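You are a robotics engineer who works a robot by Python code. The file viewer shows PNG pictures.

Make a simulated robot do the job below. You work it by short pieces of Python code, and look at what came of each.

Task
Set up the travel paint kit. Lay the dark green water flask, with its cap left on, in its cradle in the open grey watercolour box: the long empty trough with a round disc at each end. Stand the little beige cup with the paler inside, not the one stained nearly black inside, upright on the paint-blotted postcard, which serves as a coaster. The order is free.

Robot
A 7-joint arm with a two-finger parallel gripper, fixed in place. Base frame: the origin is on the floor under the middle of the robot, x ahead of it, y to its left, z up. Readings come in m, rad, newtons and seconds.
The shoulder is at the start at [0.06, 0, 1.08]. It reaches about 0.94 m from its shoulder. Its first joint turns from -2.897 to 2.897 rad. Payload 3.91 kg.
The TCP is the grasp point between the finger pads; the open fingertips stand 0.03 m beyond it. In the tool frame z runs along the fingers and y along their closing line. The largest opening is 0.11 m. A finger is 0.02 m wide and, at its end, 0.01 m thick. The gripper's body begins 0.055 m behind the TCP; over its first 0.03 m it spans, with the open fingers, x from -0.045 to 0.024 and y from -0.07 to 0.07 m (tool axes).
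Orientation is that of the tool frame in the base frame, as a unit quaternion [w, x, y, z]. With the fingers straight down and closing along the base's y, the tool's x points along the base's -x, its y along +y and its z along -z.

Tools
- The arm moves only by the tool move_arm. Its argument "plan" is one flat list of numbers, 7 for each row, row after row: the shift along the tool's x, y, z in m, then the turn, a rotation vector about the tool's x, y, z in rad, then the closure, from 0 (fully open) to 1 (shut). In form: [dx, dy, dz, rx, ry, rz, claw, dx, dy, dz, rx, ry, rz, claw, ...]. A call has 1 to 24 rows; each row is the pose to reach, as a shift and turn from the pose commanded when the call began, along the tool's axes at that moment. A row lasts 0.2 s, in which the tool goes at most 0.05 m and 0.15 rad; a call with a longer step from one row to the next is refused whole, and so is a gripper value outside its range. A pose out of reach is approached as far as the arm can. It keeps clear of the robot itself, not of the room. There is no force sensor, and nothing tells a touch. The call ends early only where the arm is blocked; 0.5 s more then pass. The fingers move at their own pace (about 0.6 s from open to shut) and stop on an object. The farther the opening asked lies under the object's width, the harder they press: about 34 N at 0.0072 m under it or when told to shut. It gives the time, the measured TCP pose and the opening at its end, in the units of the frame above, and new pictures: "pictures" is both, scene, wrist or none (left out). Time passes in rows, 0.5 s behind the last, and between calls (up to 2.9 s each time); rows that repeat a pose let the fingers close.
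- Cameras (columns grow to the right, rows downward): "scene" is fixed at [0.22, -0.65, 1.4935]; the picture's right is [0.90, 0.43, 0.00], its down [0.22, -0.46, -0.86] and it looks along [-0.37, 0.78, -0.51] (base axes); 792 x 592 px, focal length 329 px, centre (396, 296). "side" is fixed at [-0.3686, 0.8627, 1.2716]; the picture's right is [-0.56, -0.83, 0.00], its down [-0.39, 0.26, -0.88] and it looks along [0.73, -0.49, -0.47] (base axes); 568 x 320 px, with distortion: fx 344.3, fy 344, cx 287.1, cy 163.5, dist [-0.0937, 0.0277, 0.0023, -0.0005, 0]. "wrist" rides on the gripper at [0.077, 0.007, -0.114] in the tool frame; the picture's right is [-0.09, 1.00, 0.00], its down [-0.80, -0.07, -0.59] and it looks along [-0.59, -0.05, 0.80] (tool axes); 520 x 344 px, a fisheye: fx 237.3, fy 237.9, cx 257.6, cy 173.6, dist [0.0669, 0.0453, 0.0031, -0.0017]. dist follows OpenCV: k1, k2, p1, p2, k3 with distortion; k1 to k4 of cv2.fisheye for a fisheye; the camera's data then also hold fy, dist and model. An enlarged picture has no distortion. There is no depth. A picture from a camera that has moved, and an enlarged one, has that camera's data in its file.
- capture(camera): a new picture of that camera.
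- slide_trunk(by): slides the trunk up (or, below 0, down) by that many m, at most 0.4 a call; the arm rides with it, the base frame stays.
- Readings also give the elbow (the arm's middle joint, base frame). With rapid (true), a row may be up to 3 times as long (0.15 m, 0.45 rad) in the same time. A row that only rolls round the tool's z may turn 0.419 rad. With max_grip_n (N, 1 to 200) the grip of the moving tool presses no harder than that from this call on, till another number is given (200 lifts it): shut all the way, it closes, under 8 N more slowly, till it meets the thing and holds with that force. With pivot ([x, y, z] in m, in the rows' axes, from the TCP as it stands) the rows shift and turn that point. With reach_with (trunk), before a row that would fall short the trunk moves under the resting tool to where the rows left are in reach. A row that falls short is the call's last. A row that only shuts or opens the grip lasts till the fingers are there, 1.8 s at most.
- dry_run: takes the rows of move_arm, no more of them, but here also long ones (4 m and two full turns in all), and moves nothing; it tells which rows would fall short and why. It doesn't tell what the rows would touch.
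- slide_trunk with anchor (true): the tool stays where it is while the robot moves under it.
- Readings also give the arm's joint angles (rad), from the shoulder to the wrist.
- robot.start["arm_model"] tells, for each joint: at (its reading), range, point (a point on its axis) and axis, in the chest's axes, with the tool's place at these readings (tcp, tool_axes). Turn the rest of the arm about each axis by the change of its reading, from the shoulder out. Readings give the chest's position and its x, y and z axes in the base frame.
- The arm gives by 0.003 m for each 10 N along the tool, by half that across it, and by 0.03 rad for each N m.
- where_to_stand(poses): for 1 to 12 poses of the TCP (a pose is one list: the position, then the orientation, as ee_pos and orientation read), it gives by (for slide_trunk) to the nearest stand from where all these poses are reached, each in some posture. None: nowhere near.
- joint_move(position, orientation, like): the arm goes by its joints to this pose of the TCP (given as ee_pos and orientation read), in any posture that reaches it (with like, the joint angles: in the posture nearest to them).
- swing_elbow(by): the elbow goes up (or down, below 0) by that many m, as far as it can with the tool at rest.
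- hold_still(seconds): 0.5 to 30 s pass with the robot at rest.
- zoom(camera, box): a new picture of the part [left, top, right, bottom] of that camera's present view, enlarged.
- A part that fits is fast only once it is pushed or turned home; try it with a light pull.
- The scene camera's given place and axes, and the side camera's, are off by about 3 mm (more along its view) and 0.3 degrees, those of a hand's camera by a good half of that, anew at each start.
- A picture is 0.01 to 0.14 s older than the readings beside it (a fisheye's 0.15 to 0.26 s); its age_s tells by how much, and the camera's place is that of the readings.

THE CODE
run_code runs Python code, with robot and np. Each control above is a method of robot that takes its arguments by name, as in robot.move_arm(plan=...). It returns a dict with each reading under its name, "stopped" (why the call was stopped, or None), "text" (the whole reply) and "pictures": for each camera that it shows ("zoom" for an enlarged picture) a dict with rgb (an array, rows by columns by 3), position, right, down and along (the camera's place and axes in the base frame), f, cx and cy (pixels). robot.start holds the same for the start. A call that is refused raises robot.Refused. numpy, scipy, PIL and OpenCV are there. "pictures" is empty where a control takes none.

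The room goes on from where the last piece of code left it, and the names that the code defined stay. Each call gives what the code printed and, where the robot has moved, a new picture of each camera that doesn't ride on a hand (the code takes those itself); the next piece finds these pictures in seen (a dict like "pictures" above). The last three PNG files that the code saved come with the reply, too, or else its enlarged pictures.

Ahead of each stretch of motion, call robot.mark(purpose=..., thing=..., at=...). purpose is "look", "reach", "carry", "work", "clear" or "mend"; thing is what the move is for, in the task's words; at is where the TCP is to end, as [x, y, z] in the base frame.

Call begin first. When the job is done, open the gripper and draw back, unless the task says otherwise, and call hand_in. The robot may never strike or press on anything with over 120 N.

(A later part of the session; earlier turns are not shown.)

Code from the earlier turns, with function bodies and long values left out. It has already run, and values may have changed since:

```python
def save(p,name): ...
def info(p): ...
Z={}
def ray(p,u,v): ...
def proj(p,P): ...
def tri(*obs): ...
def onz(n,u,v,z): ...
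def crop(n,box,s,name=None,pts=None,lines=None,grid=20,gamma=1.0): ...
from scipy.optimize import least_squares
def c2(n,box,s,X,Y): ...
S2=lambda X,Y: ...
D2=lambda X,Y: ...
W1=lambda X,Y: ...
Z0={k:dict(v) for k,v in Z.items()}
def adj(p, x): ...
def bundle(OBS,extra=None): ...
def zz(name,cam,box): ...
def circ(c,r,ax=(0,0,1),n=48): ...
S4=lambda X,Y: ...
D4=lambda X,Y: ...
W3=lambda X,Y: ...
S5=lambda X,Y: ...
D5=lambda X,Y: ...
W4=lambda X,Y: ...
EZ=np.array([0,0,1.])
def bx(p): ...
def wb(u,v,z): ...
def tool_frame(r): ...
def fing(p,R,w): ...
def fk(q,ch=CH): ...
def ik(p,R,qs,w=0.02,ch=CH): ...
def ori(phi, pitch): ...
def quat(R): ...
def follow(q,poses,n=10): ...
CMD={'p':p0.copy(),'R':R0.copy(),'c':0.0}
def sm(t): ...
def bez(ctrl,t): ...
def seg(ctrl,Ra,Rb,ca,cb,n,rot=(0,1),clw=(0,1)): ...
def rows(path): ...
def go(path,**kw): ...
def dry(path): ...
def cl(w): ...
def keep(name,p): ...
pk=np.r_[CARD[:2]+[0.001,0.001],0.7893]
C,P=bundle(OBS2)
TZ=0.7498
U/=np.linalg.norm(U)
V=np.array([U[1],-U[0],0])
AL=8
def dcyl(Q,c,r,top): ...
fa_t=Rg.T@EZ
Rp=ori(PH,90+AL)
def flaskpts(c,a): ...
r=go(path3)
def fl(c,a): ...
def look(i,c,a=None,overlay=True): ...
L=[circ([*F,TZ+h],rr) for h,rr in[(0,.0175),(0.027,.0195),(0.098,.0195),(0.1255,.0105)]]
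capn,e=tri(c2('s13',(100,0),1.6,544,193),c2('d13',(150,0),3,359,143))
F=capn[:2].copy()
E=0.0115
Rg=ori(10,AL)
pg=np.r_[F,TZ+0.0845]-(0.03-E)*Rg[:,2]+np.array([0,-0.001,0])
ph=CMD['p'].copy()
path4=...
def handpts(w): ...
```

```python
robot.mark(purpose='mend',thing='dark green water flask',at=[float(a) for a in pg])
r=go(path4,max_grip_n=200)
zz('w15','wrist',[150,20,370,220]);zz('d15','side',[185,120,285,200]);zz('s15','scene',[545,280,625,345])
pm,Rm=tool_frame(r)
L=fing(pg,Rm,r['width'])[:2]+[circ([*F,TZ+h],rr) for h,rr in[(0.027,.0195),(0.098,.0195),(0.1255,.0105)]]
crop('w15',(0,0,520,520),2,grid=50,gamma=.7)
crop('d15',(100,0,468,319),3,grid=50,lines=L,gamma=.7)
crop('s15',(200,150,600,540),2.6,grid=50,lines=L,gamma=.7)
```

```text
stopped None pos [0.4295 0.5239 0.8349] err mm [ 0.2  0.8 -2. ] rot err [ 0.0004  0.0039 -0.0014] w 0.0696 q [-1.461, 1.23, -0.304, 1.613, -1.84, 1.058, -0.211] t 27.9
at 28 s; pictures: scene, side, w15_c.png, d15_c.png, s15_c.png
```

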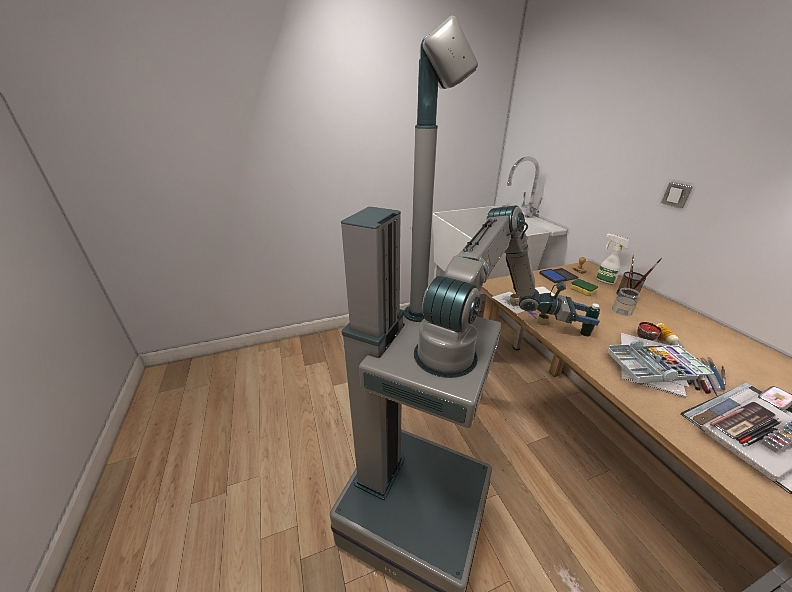

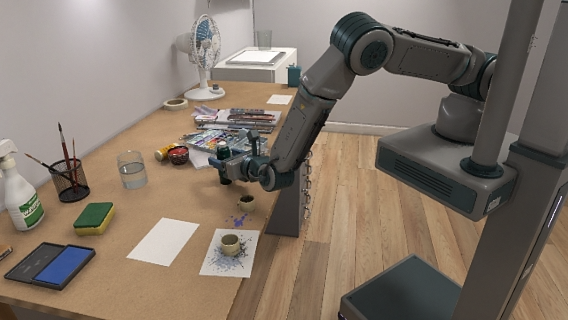

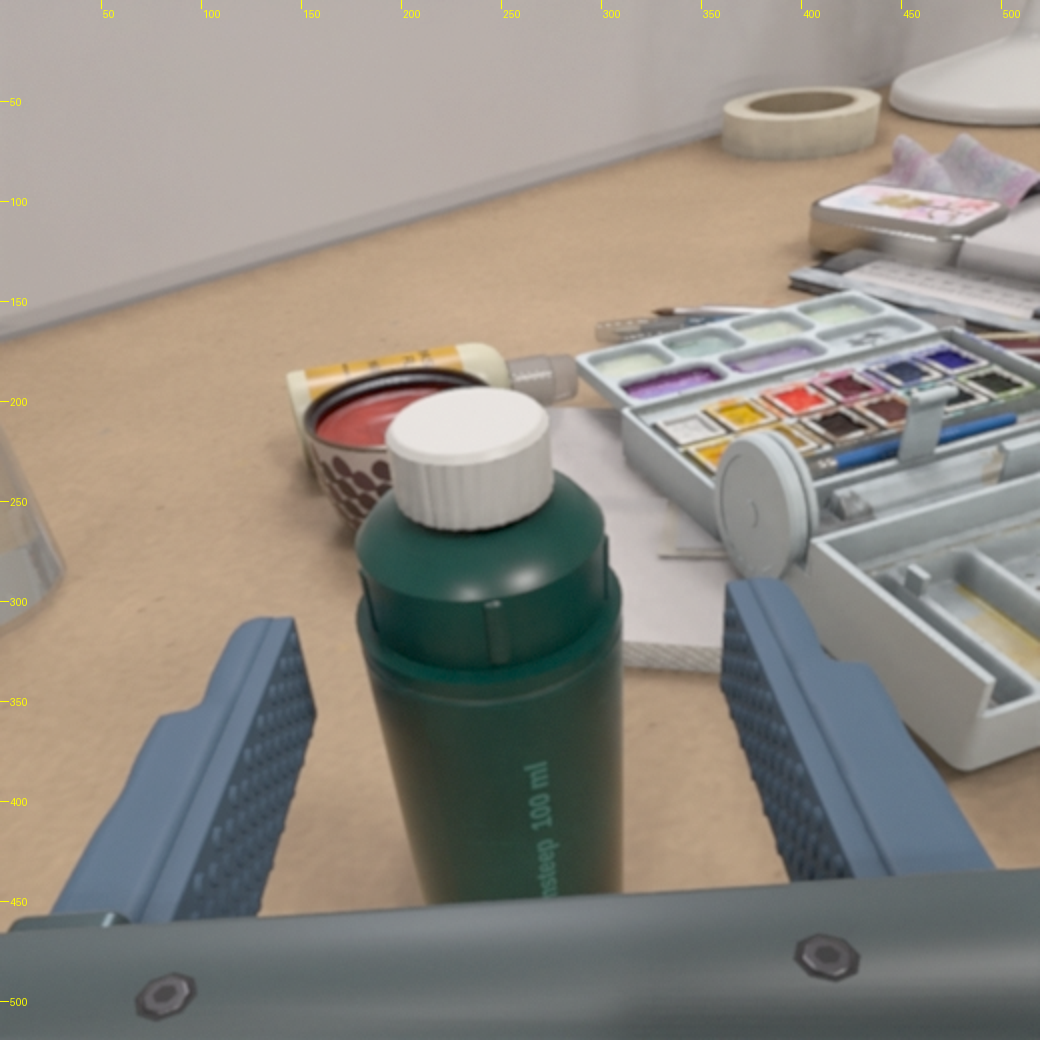

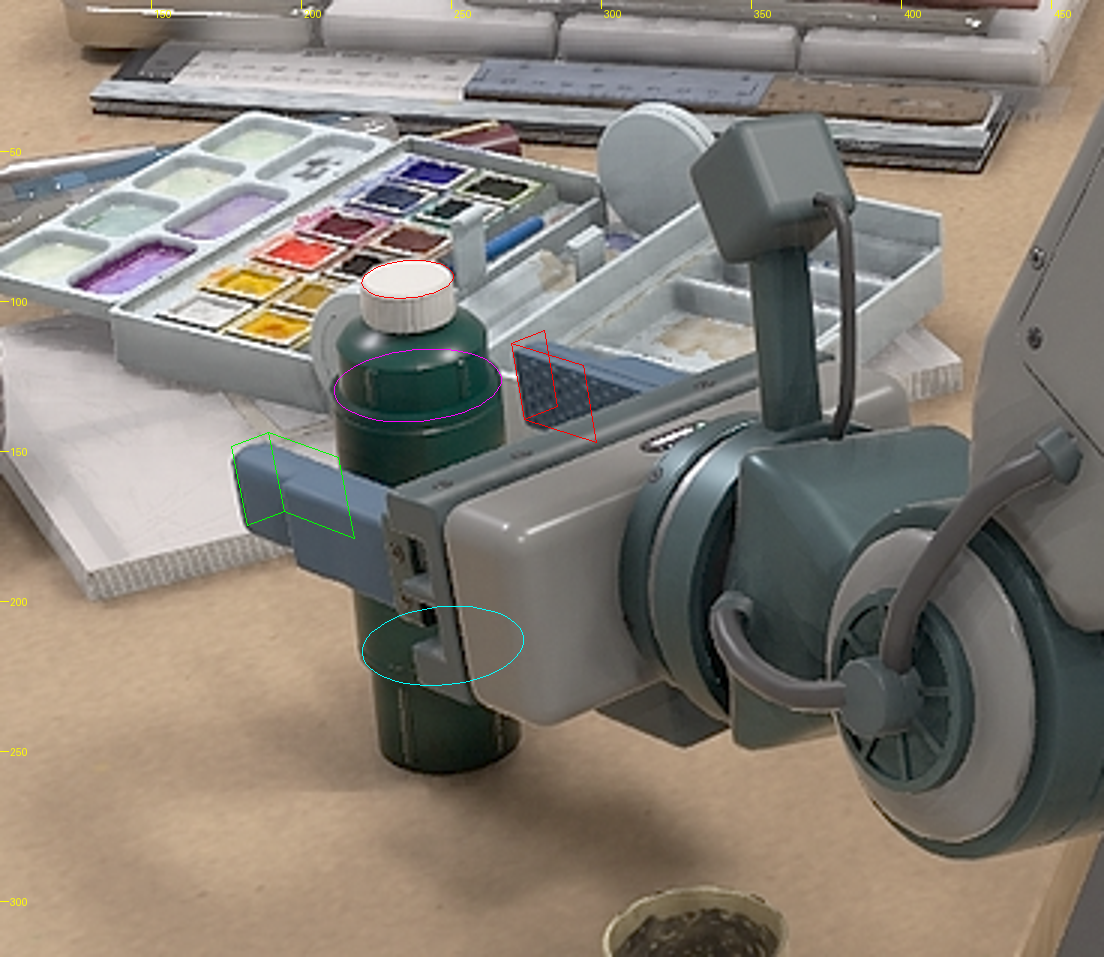

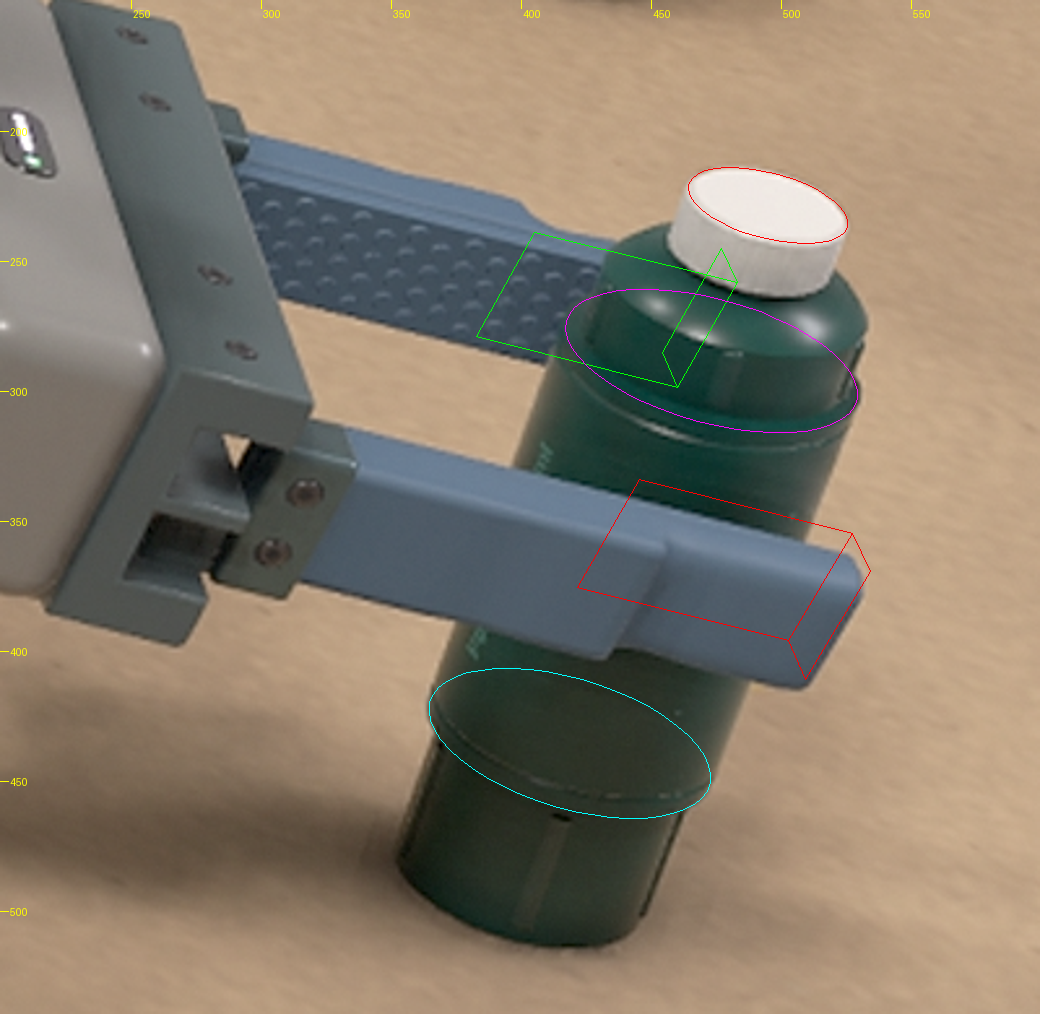

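```python
pg2=pg-0.0025*Rg[:,1]+[0,0,0.001]
robot.mark(purpose='mend',thing='dark green water flask',at=[float(a) for a in pg2+[0,0,0.012]])
r=go([(pg2,Rg,cl(0.056)),(pg2,Rg,cl(0.046)),(pg2,Rg,1.0),(pg2,Rg,1.0),(pg2,Rg,1.0),(pg2,Rg,1.0)]+seg([pg2,pg2+[0,0,0.012]],Rg,Rg,1,1,3))
zz('w16','wrist',[150,20,370,220]);zz('d16','side',[185,120,285,200]);zz('s16','scene',[545,280,625,345])
pm,Rm=tool_frame(r)
L=fing(CMD['p'],Rm,r['width'])[:2]+[circ([*F,TZ+0.012+h],rr) for h,rr in[(0,.0175),(0.098,.0195),(0.1255,.0105)]]
crop('w16',(0,0,520,520),2,grid=50,gamma=.7)
crop('d16',(100,0,468,319),3,grid=50,lines=L,gamma=.7)
crop('s16',(200,150,600,540),2.6,grid=50,lines=L,gamma=.7)
```

```text
stopped None pos [0.4308 0.5247 0.8473] err mm [ 2.  -0.9 -2.6] rot err [ 0.0002  0.0039 -0.0042] w 0.0379 q [-1.464, 1.201, -0.305, 1.627, -1.838, 1.052, -0.229] t 30.3
at 30 s; pictures: scene, side, w16_c.png, d16_c.png, s16_c.png
```

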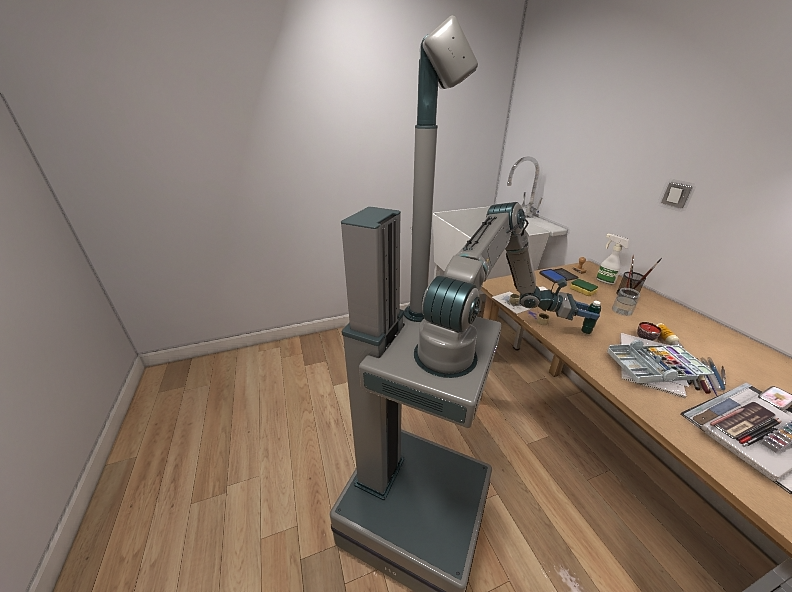

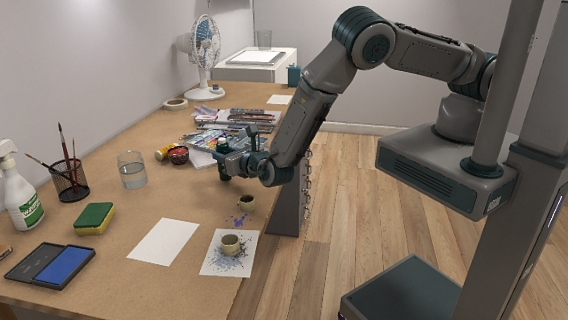

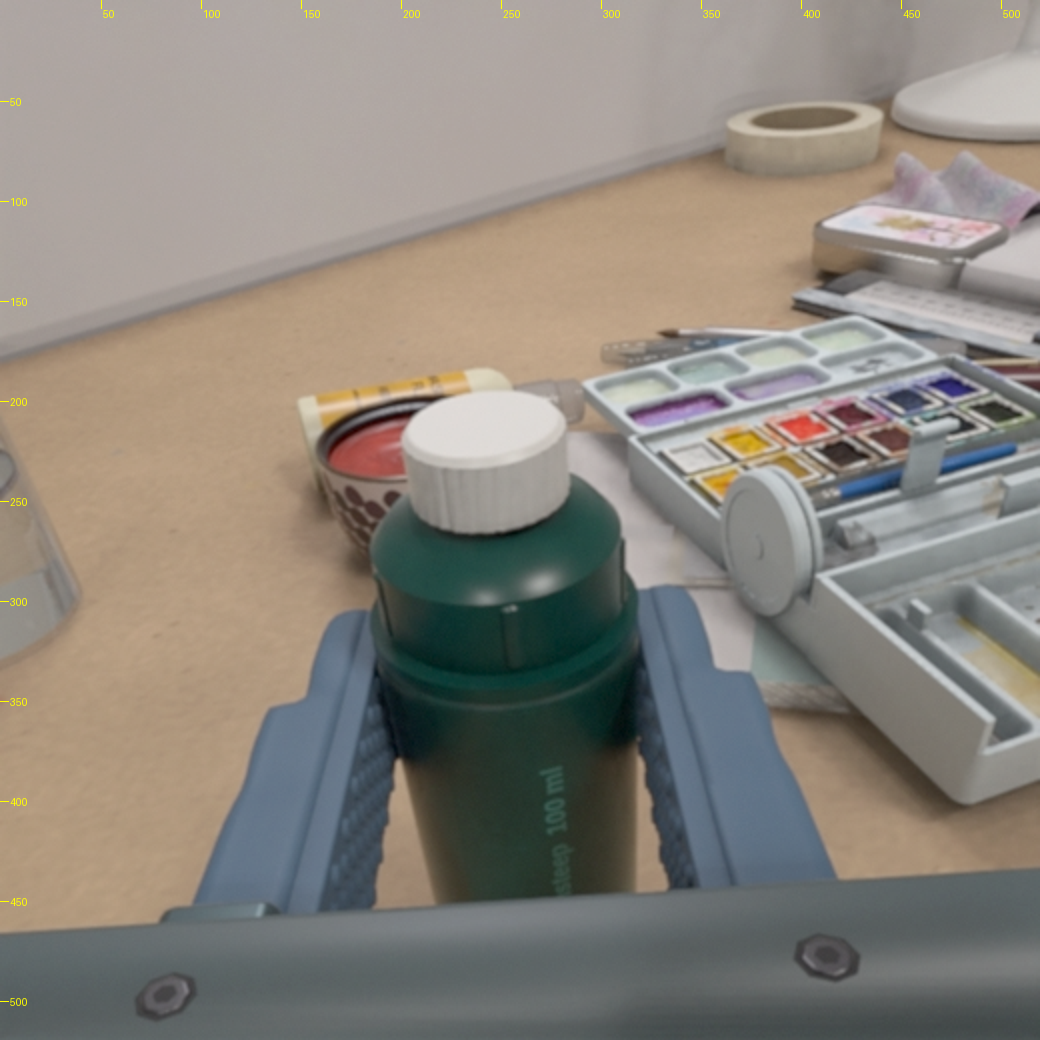

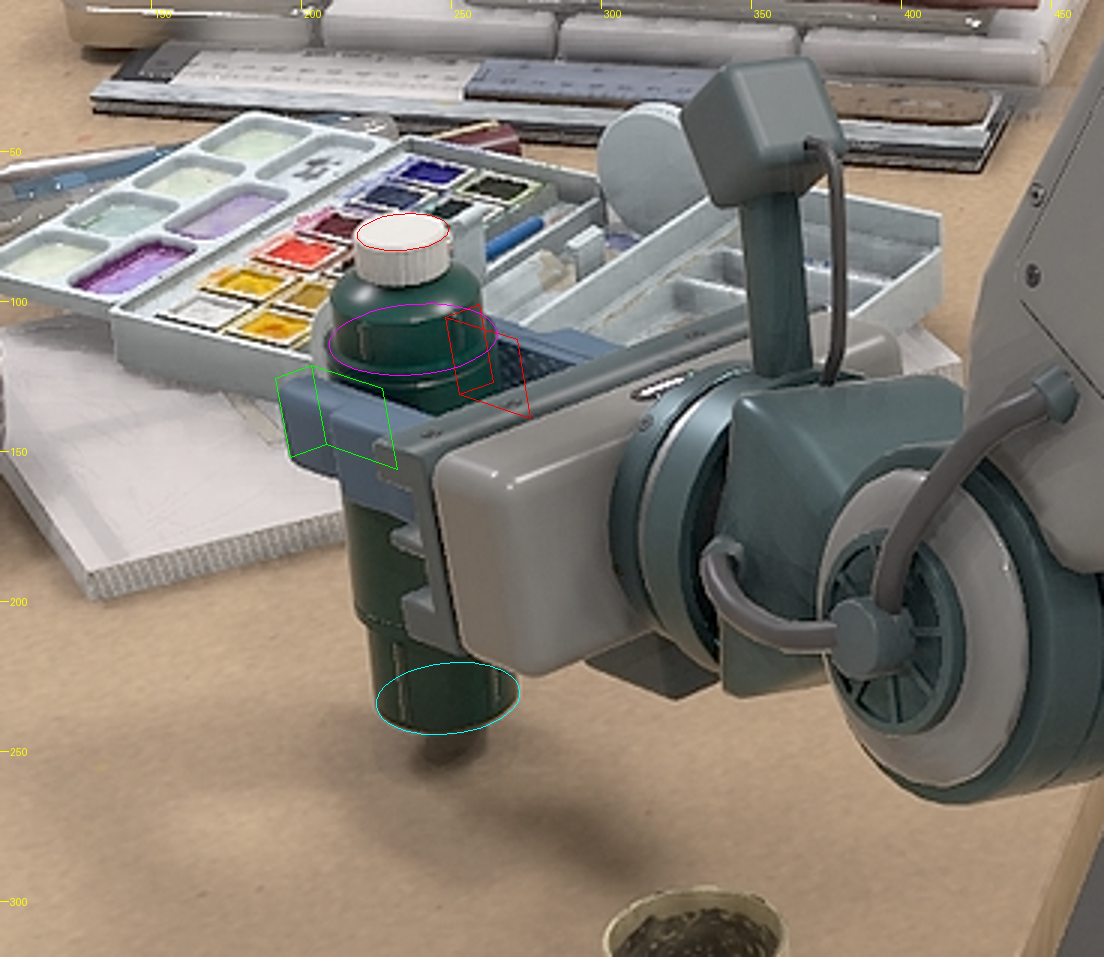

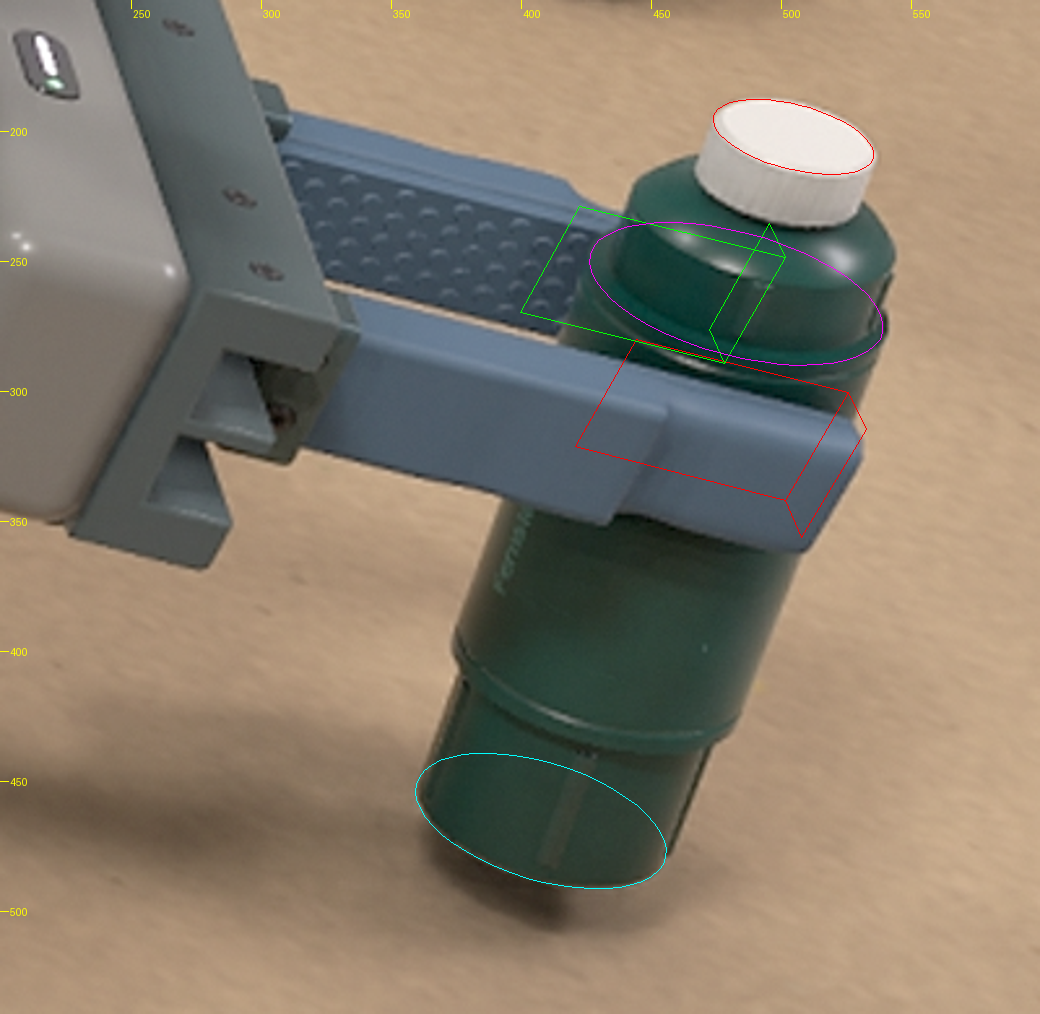

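```python
fc0=np.r_[F,TZ+0.0627+0.012]
pg_act=CMD['p']+np.array([0,0.001,-0.002])
fc_t=Rg.T@(fc0-pg_act);fc_t[1]=0;print(fc_t)
fc_h=wb(-0.001,0,0.826)
c0=CMD['p']+Rg@fc_t
raw=seg([c0,c0+[0,0,0.10],c0+[0.04,-0.03,0.11],fc_h+[0,0,0.10],fc_h+[0,0,0.05],fc_h],Rg,Rp,1,1,24,rot=(0.08,0.95))
path5=[(c-R_@fc_t,R_,1.0) for c,R_,_ in raw]
print(rows(path5)[1],[round(float(flaskpts(c,R_@fa_t)[:,2].min()),3) for c,R_,_ in raw])
robot.mark(purpose='carry',thing='dark green water flask',at=[float(a) for a in wb(-0.001,0,0.801)-Rp@fc_t])
r=go(path5)
look(17,fc_h)
```

```text
[-0.02059758  0.          0.0213948 ]
[0.026 0.137] [0.766, 0.773, 0.783, 0.795, 0.808, 0.82, 0.832, 0.841, 0.849, 0.854, 0.857, 0.858, 0.858, 0.855, 0.852, 0.847, 0.841, 0.835, 0.829, 0.823, 0.816, 0.811, 0.808, 0.807]
stopped None pos [0.6413 0.3926 0.8435] err mm [ 2.3 -0.3 -0.8] rot err [-0.0016 -0.0018 -0.0004] w 0.0379 q [-0.38, 1.262, 0.464, 0.824, -0.339, 1.108, -1.396] t 35.4
at 35 s; pictures: scene, side, w17_c.png, d17_c.png, s17_c.png
```

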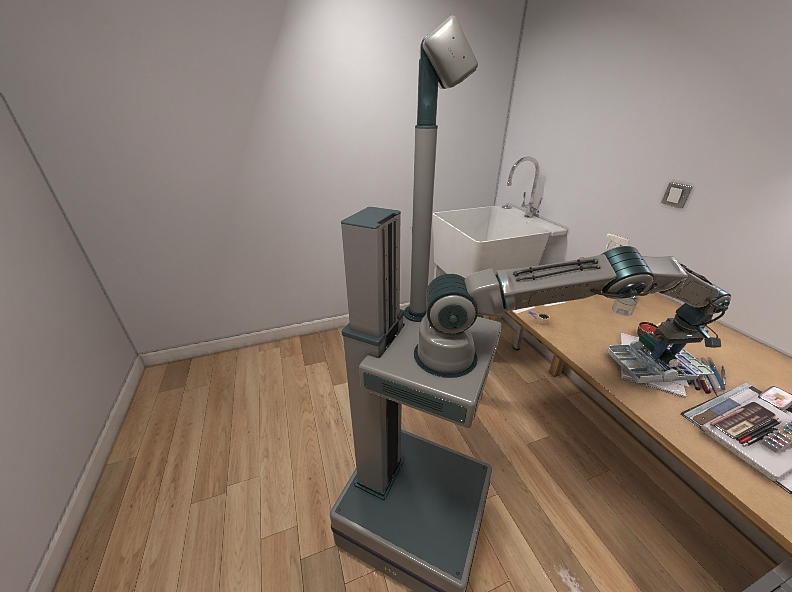

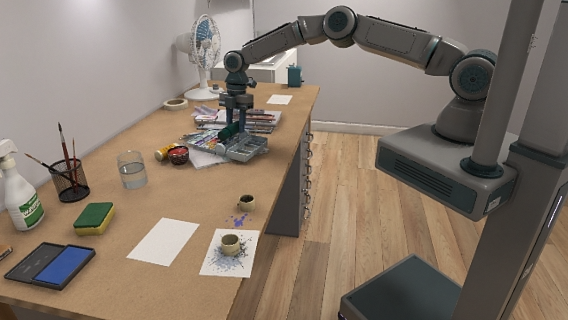

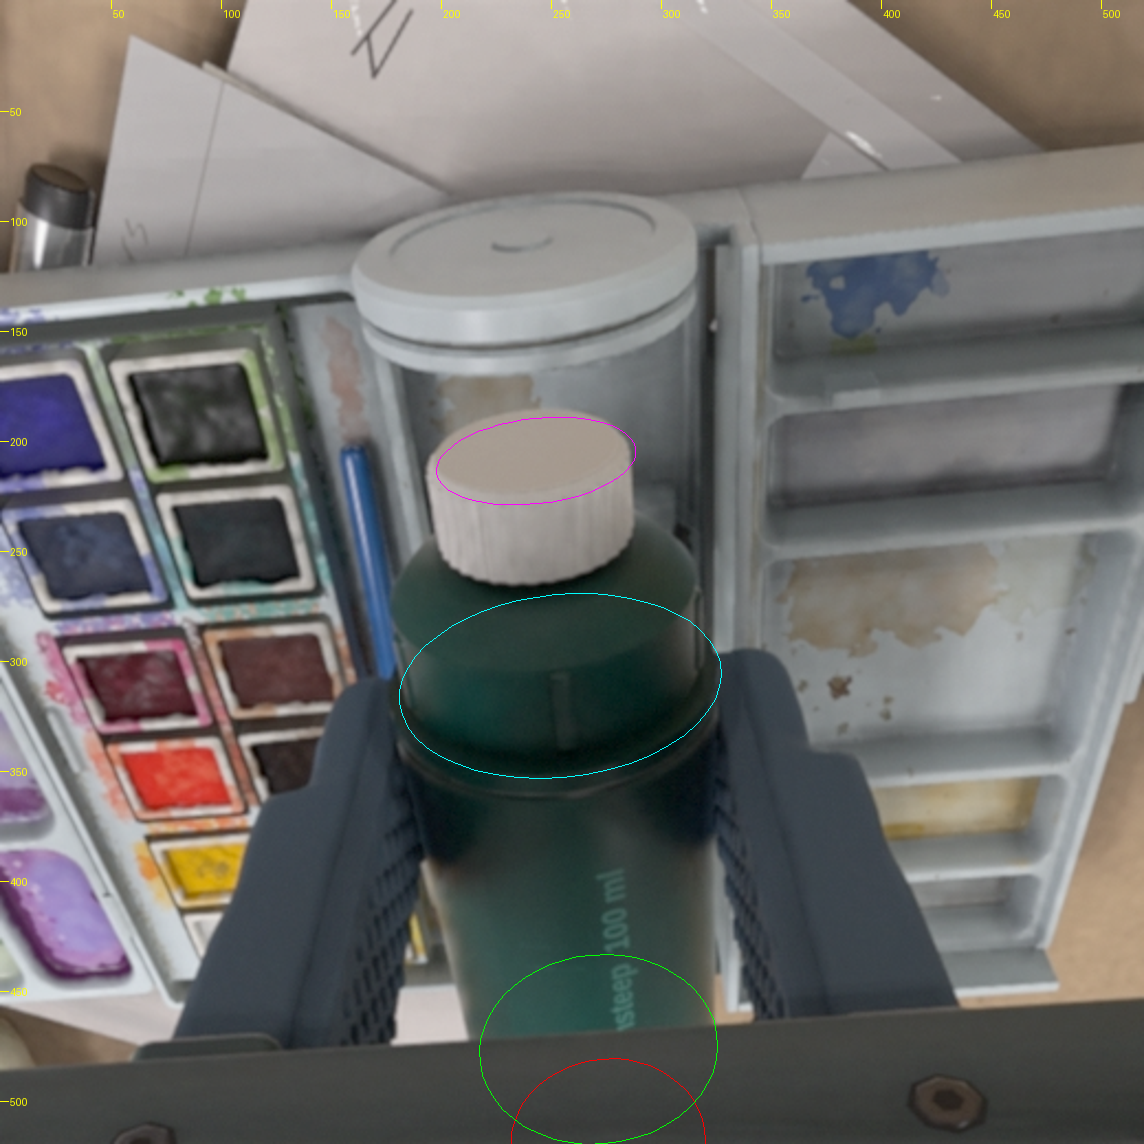

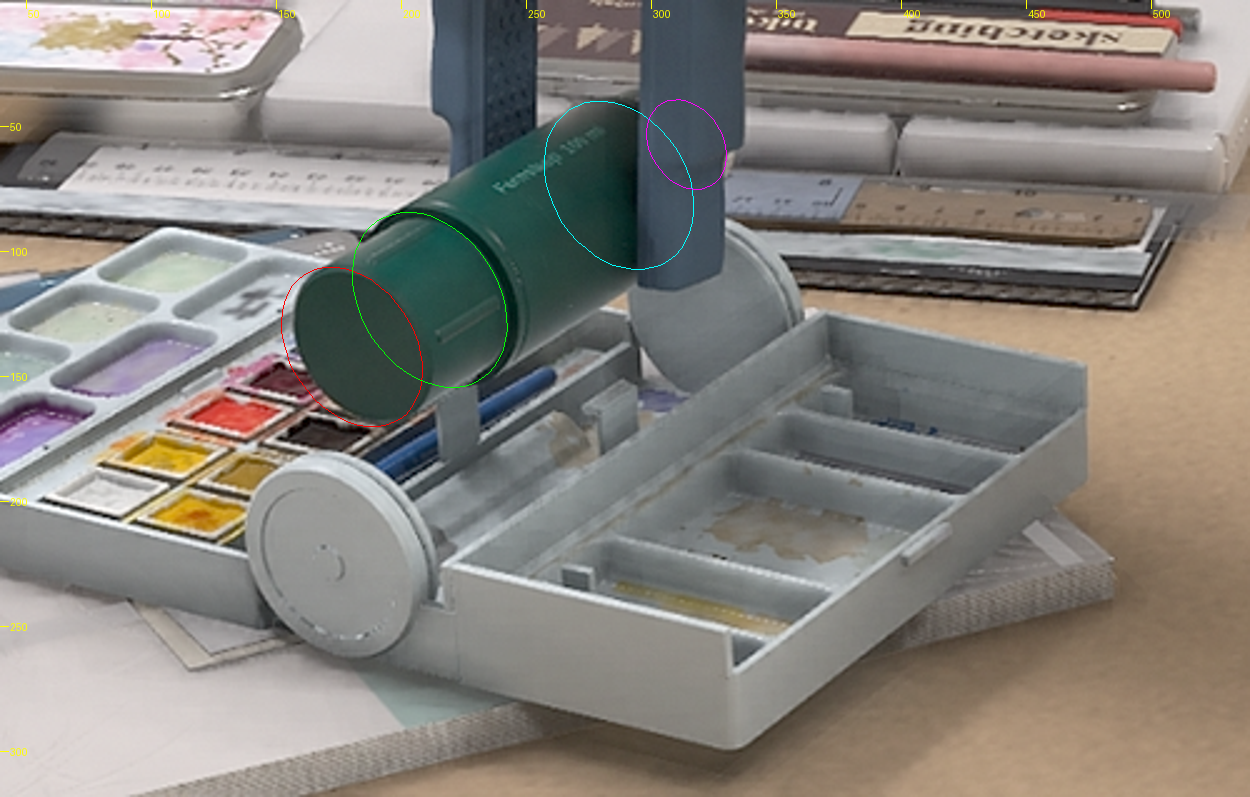

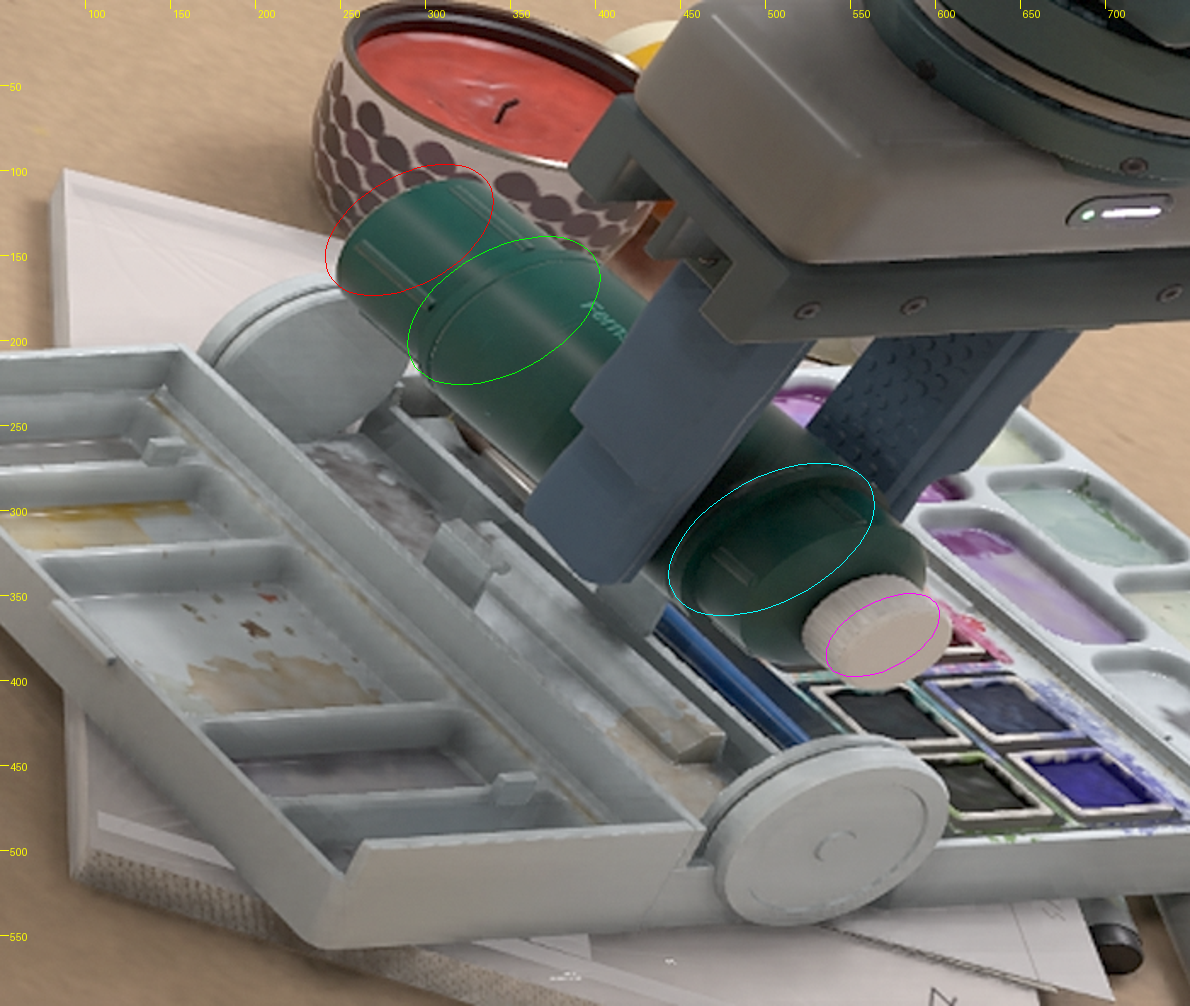

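```python
zz('d18','side',[207,118,255,150]);zz('s18','scene',[632,326,684,372])
def fitflask(cap=[],bot=[],sil=[],x0=(0,0,0.826,0,0),Lh=0.0627):
    def pose(x):
        a=-U+x[3]*V+x[4]*EZ;return wb(*x[:3]),a/np.linalg.norm(a)
    def res(x):
        c,a=pose(x);r=[]
        for obs,h in((cap,Lh),(bot,-Lh)):
            for n,u,v in obs:
                o,d=ray(Z[n],u,v);w=c+a*h-o;r+=list((w-d*(w@d))*1000)
        for n,u,v in sil:
            o,d=ray(Z[n],u,v);nn=np.cross(d,a);nn/=np.linalg.norm(nn);r.append((abs((c-o)@nn)-x[5])*1000)
        r.append((x[5]-0.0195)*1000)
        return np.array(r)
    s=least_squares(res,list(x0)+[0.0195],x_scale=0.001);c,a=pose(s.x)
    print('centre',bx(c),'yaw/pitch deg',np.degrees(s.x[3:5]).round(2),'r',s.x[5].round(4),'cap',bx(c+a*Lh),'bottom',bx(c-a*Lh),'res',s.fun.round(1))
    return c,a
DD=lambda i,X,Y:c2('d%d'%i,(40,0),2.5,X,Y)
SS=lambda i,X,Y:c2('s%d'%i,(50,0),1.7,X,Y)
c,a=fitflask(cap=[SS(17,893,641)],bot=[DD(17,362.5,343.5)],sil=[DD(17,450,180),DD(17,540,125),DD(17,560,330),DD(17,620,291),SS(17,440,400),SS(17,520,472),SS(17,620,273),SS(17,800,418),SS(17,860,468)])
L=fl(c,a)+fing(CMD['p'],tool_frame(r)[1],r['width'])[:2]
crop('d18',(0,0,568,319),2.2,grid=50,lines=L,gamma=.6)
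crop('s18',(0,0,792,592),1.6,grid=50,lines=L,gamma=.6)
```

```text
centre [  4.6   2.5 823.9] yaw/pitch deg [ 8.46 -5.39] r 0.0201 cap [-57.2  11.6 818.1] bottom [ 66.3  -6.7 829.7] res [ 0.2  0.1  0.3 -0.1 -0.1 -0.2 -0.4  0.  -0.7 -0.5  0.5  1.   0.3  0.3
  0.1  0.6]
at 35 s; pictures: s18.png, d18_c.png, s18_c.png
```

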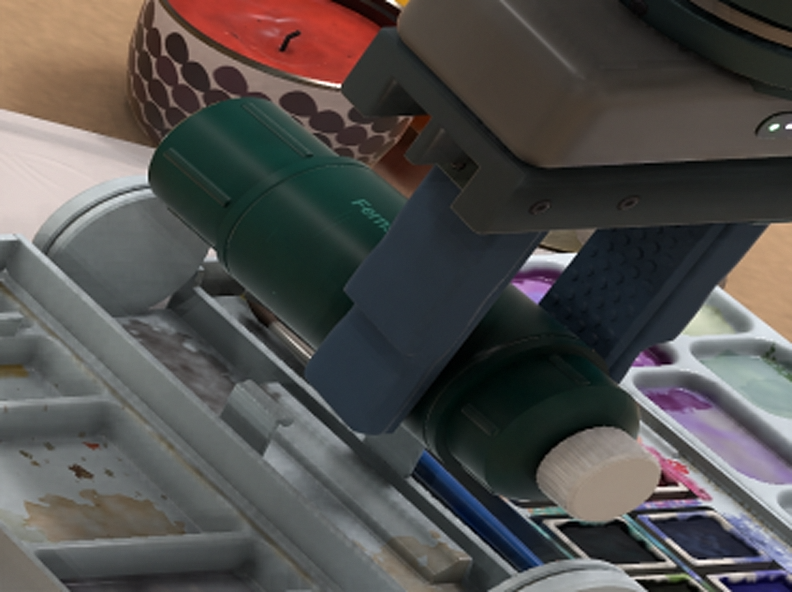

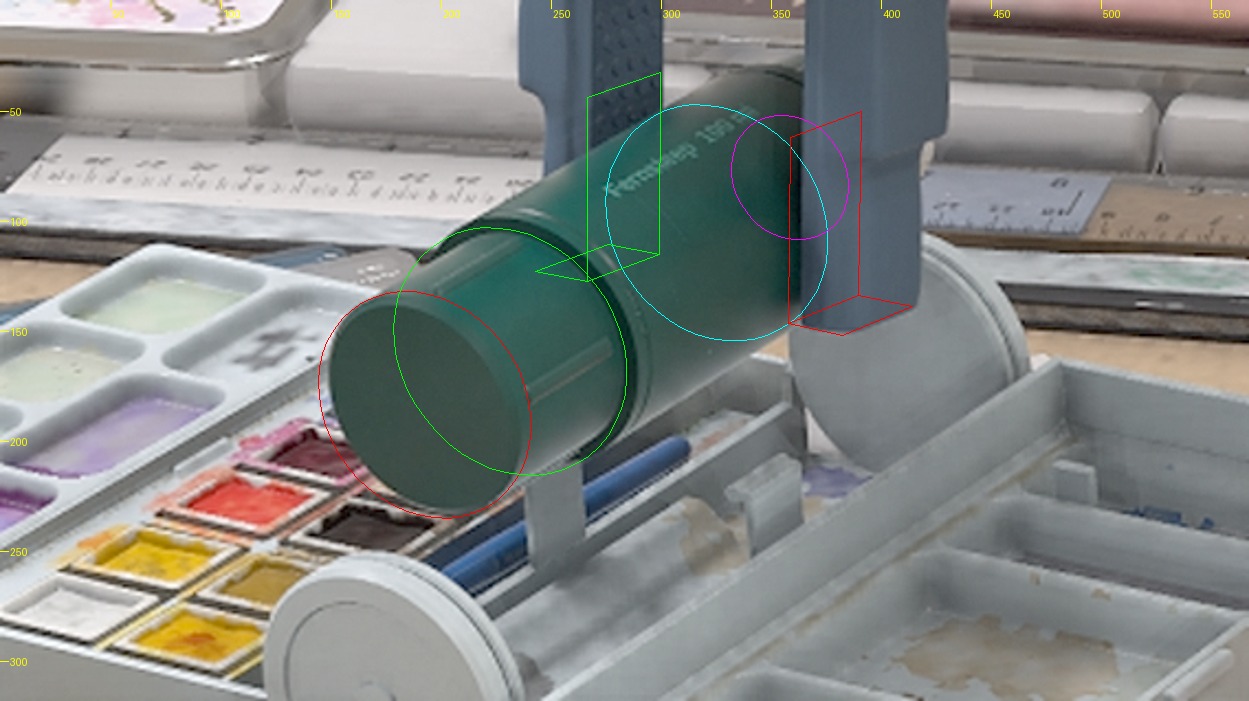

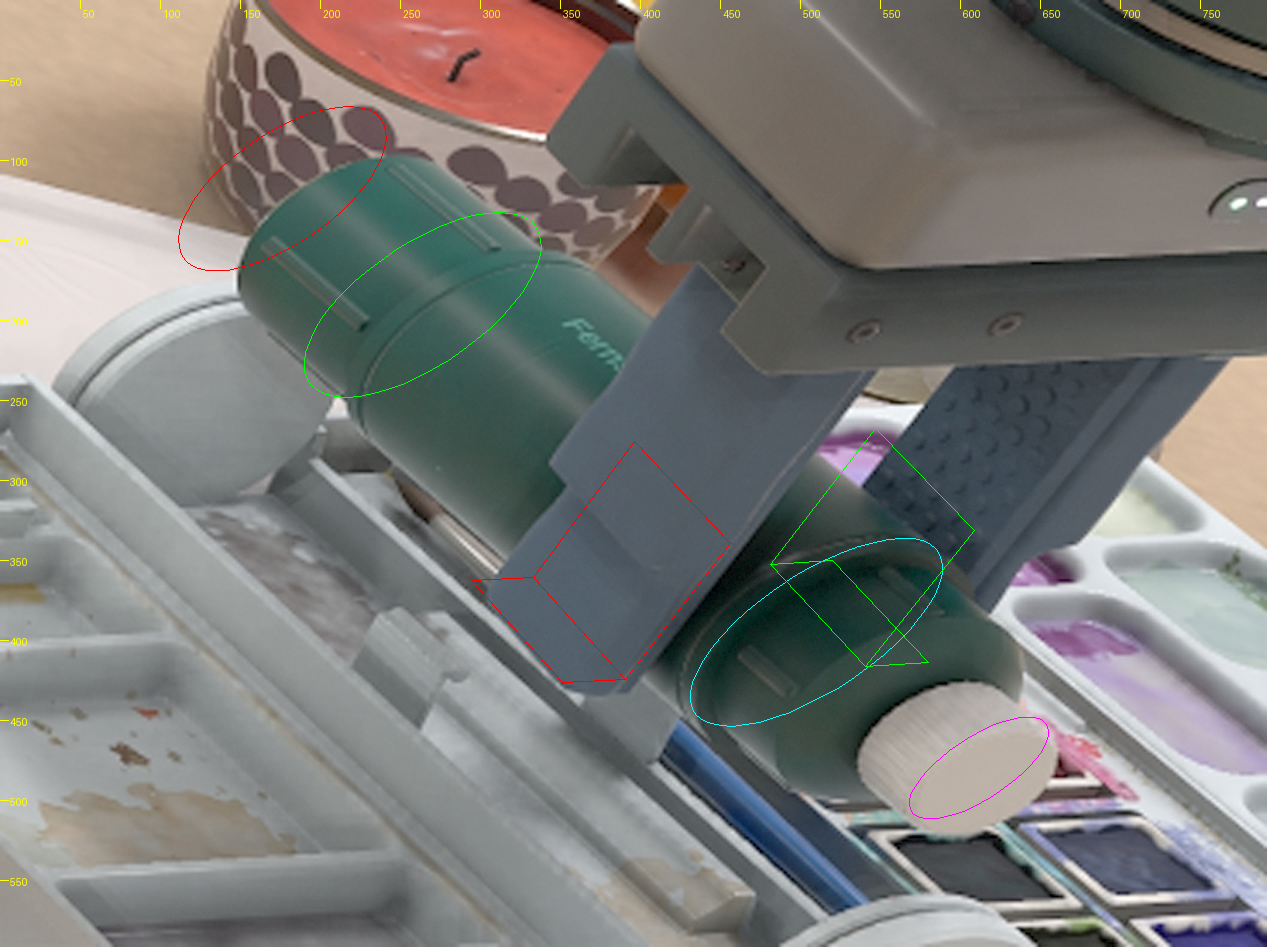

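```python
def fitflask(cap=[],rings=[],sil=[],x0=(0,0,0.826,0,0),Lh=0.0627,yawsig=0.5,pitchsig=3):
    def pose(x):
        a=-U+x[3]*V+x[4]*EZ;return wb(*x[:3]),a/np.linalg.norm(a)
    def res(x):
        c,a=pose(x);r=[]
        for n,u,v in cap:
            o,d=ray(Z[n],u,v);w=c+a*Lh-o;r+=list((w-d*(w@d))*1000)
        for (n,u,v),h,rr in rings:
            o,d=ray(Z[n],u,v);w=circ(c+a*h,rr,a,720)-o;r.append(np.linalg.norm(w-np.outer(w@d,d),axis=1).min()*1000)
        for n,u,v in sil:
            o,d=ray(Z[n],u,v);nn=np.cross(d,a);nn/=np.linalg.norm(nn);r.append((abs((c-o)@nn)-0.0195)*1000)
        r+=[np.degrees(x[3])/yawsig*.5,np.degrees(x[4])/pitchsig*.5]
        return np.array(r)
    s=least_squares(res,list(x0),x_scale=0.001,diff_step=None);c,a=pose(s.x)
    print('centre',bx(c),'yaw/pitch deg',np.degrees(s.x[3:5]).round(2),'cap',bx(c+a*Lh),'bottom',bx(c-a*Lh),'res',s.fun.round(1))
    return c,a
S18=lambda X,Y:c2('s18',(0,0),1.6,X,Y);D18=lambda X,Y:c2('d18',(0,0),2.2,X,Y)
c,a=fitflask(cap=[S18(980,767)],rings=[(S18(400,156),-.0617,.0172),(S18(310,187),-.0617,.0172),(S18(243,260),-.0617,.0172),(D18(330,385),-.0617,.0172),(D18(455,515),-.0617,.0172),(D18(360,480),-.0617,.0172)],
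  sil=[DD(17,450,180),DD(17,540,125),DD(17,560,330),DD(17,620,291),SS(17,440,400),SS(17,520,472),SS(17,620,273),SS(17,800,418),SS(17,860,468)],x0=(-0.003,0,0.826,0,0))
# wrist pose from box points, then the cap's ray
WW=lambda i,X,Y:c2('w%d'%i,(0,0),2.2,X,Y)
def refit(n,pairs):
    def res(x):
        p=adj(Z0[n],C[2]+x);return np.r_[np.concatenate([proj(p,Pw)[0]-[u,v] for Pw,(_,u,v) in pairs]),x[:3]/0.002,x[3:]/0.004]
    s=least_squares(res,np.zeros(6),x_scale=0.001);Z[n]=adj(Z0[n],C[2]+s.x);print(s.x.round(4),s.fun.round(1))
refit('w17',[(P['pegA'],WW(17,853,390)),(P['B'],WW(17,730,1010)),(P['LB'],WW(17,1056,987)),(P['A'],WW(17,738,230))])
o,d=ray(Z['w17'],*WW(17,529,458)[1:]);print('cap by wrist',[bx(o+d*(z-o[2])/d[2]) for z in (0.825,0.826,0.827)])
L=fl(c,a)
crop('d18',(0,0,568,319),2.2,grid=50,lines=L,gamma=.6)
crop('s18',(0,0,792,592),1.6,grid=50,lines=L,gamma=.6)
crop('w17',(0,0,520,520),2.2,grid=50,lines=L+[circ(wb(-0.0675,0,0.7835),0.021,U)],pts=[P['pegA'],P['B'],P['LB'],P['A']],gamma=.6)
```

```text
centre [-3.300e+00  6.000e-01  8.255e+02] yaw/pitch deg [-0.12  1.42] cap [-6.600e+01  4.000e-01  8.271e+02] bottom [5.94e+01 7.00e-01 8.24e+02] res [ 0.2 -0.1  0.1  0.4  0.4  0.1  0.8  0.6  1.   0.1  0.  -0.1  0.1  0.9
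  1.5  1.1  0.7  0.3 -0.1  0.2]
[ 0.0016 -0.0008  0.0005  0.0018  0.001   0.0004] [ 0.1 -1.2 -1.8 -0.2  1.3 -0.2  0.3  1.3  0.8 -0.4  0.2  0.5  0.3  0.1]
cap by wrist [array([-64.1,  -1.1, 825. ]), array([-64.5,  -1.1, 826. ]), array([-64.9,  -1.2, 827. ])]
at 35 s; pictures: d18_c.png, s18_c.png, w17_c.png
```

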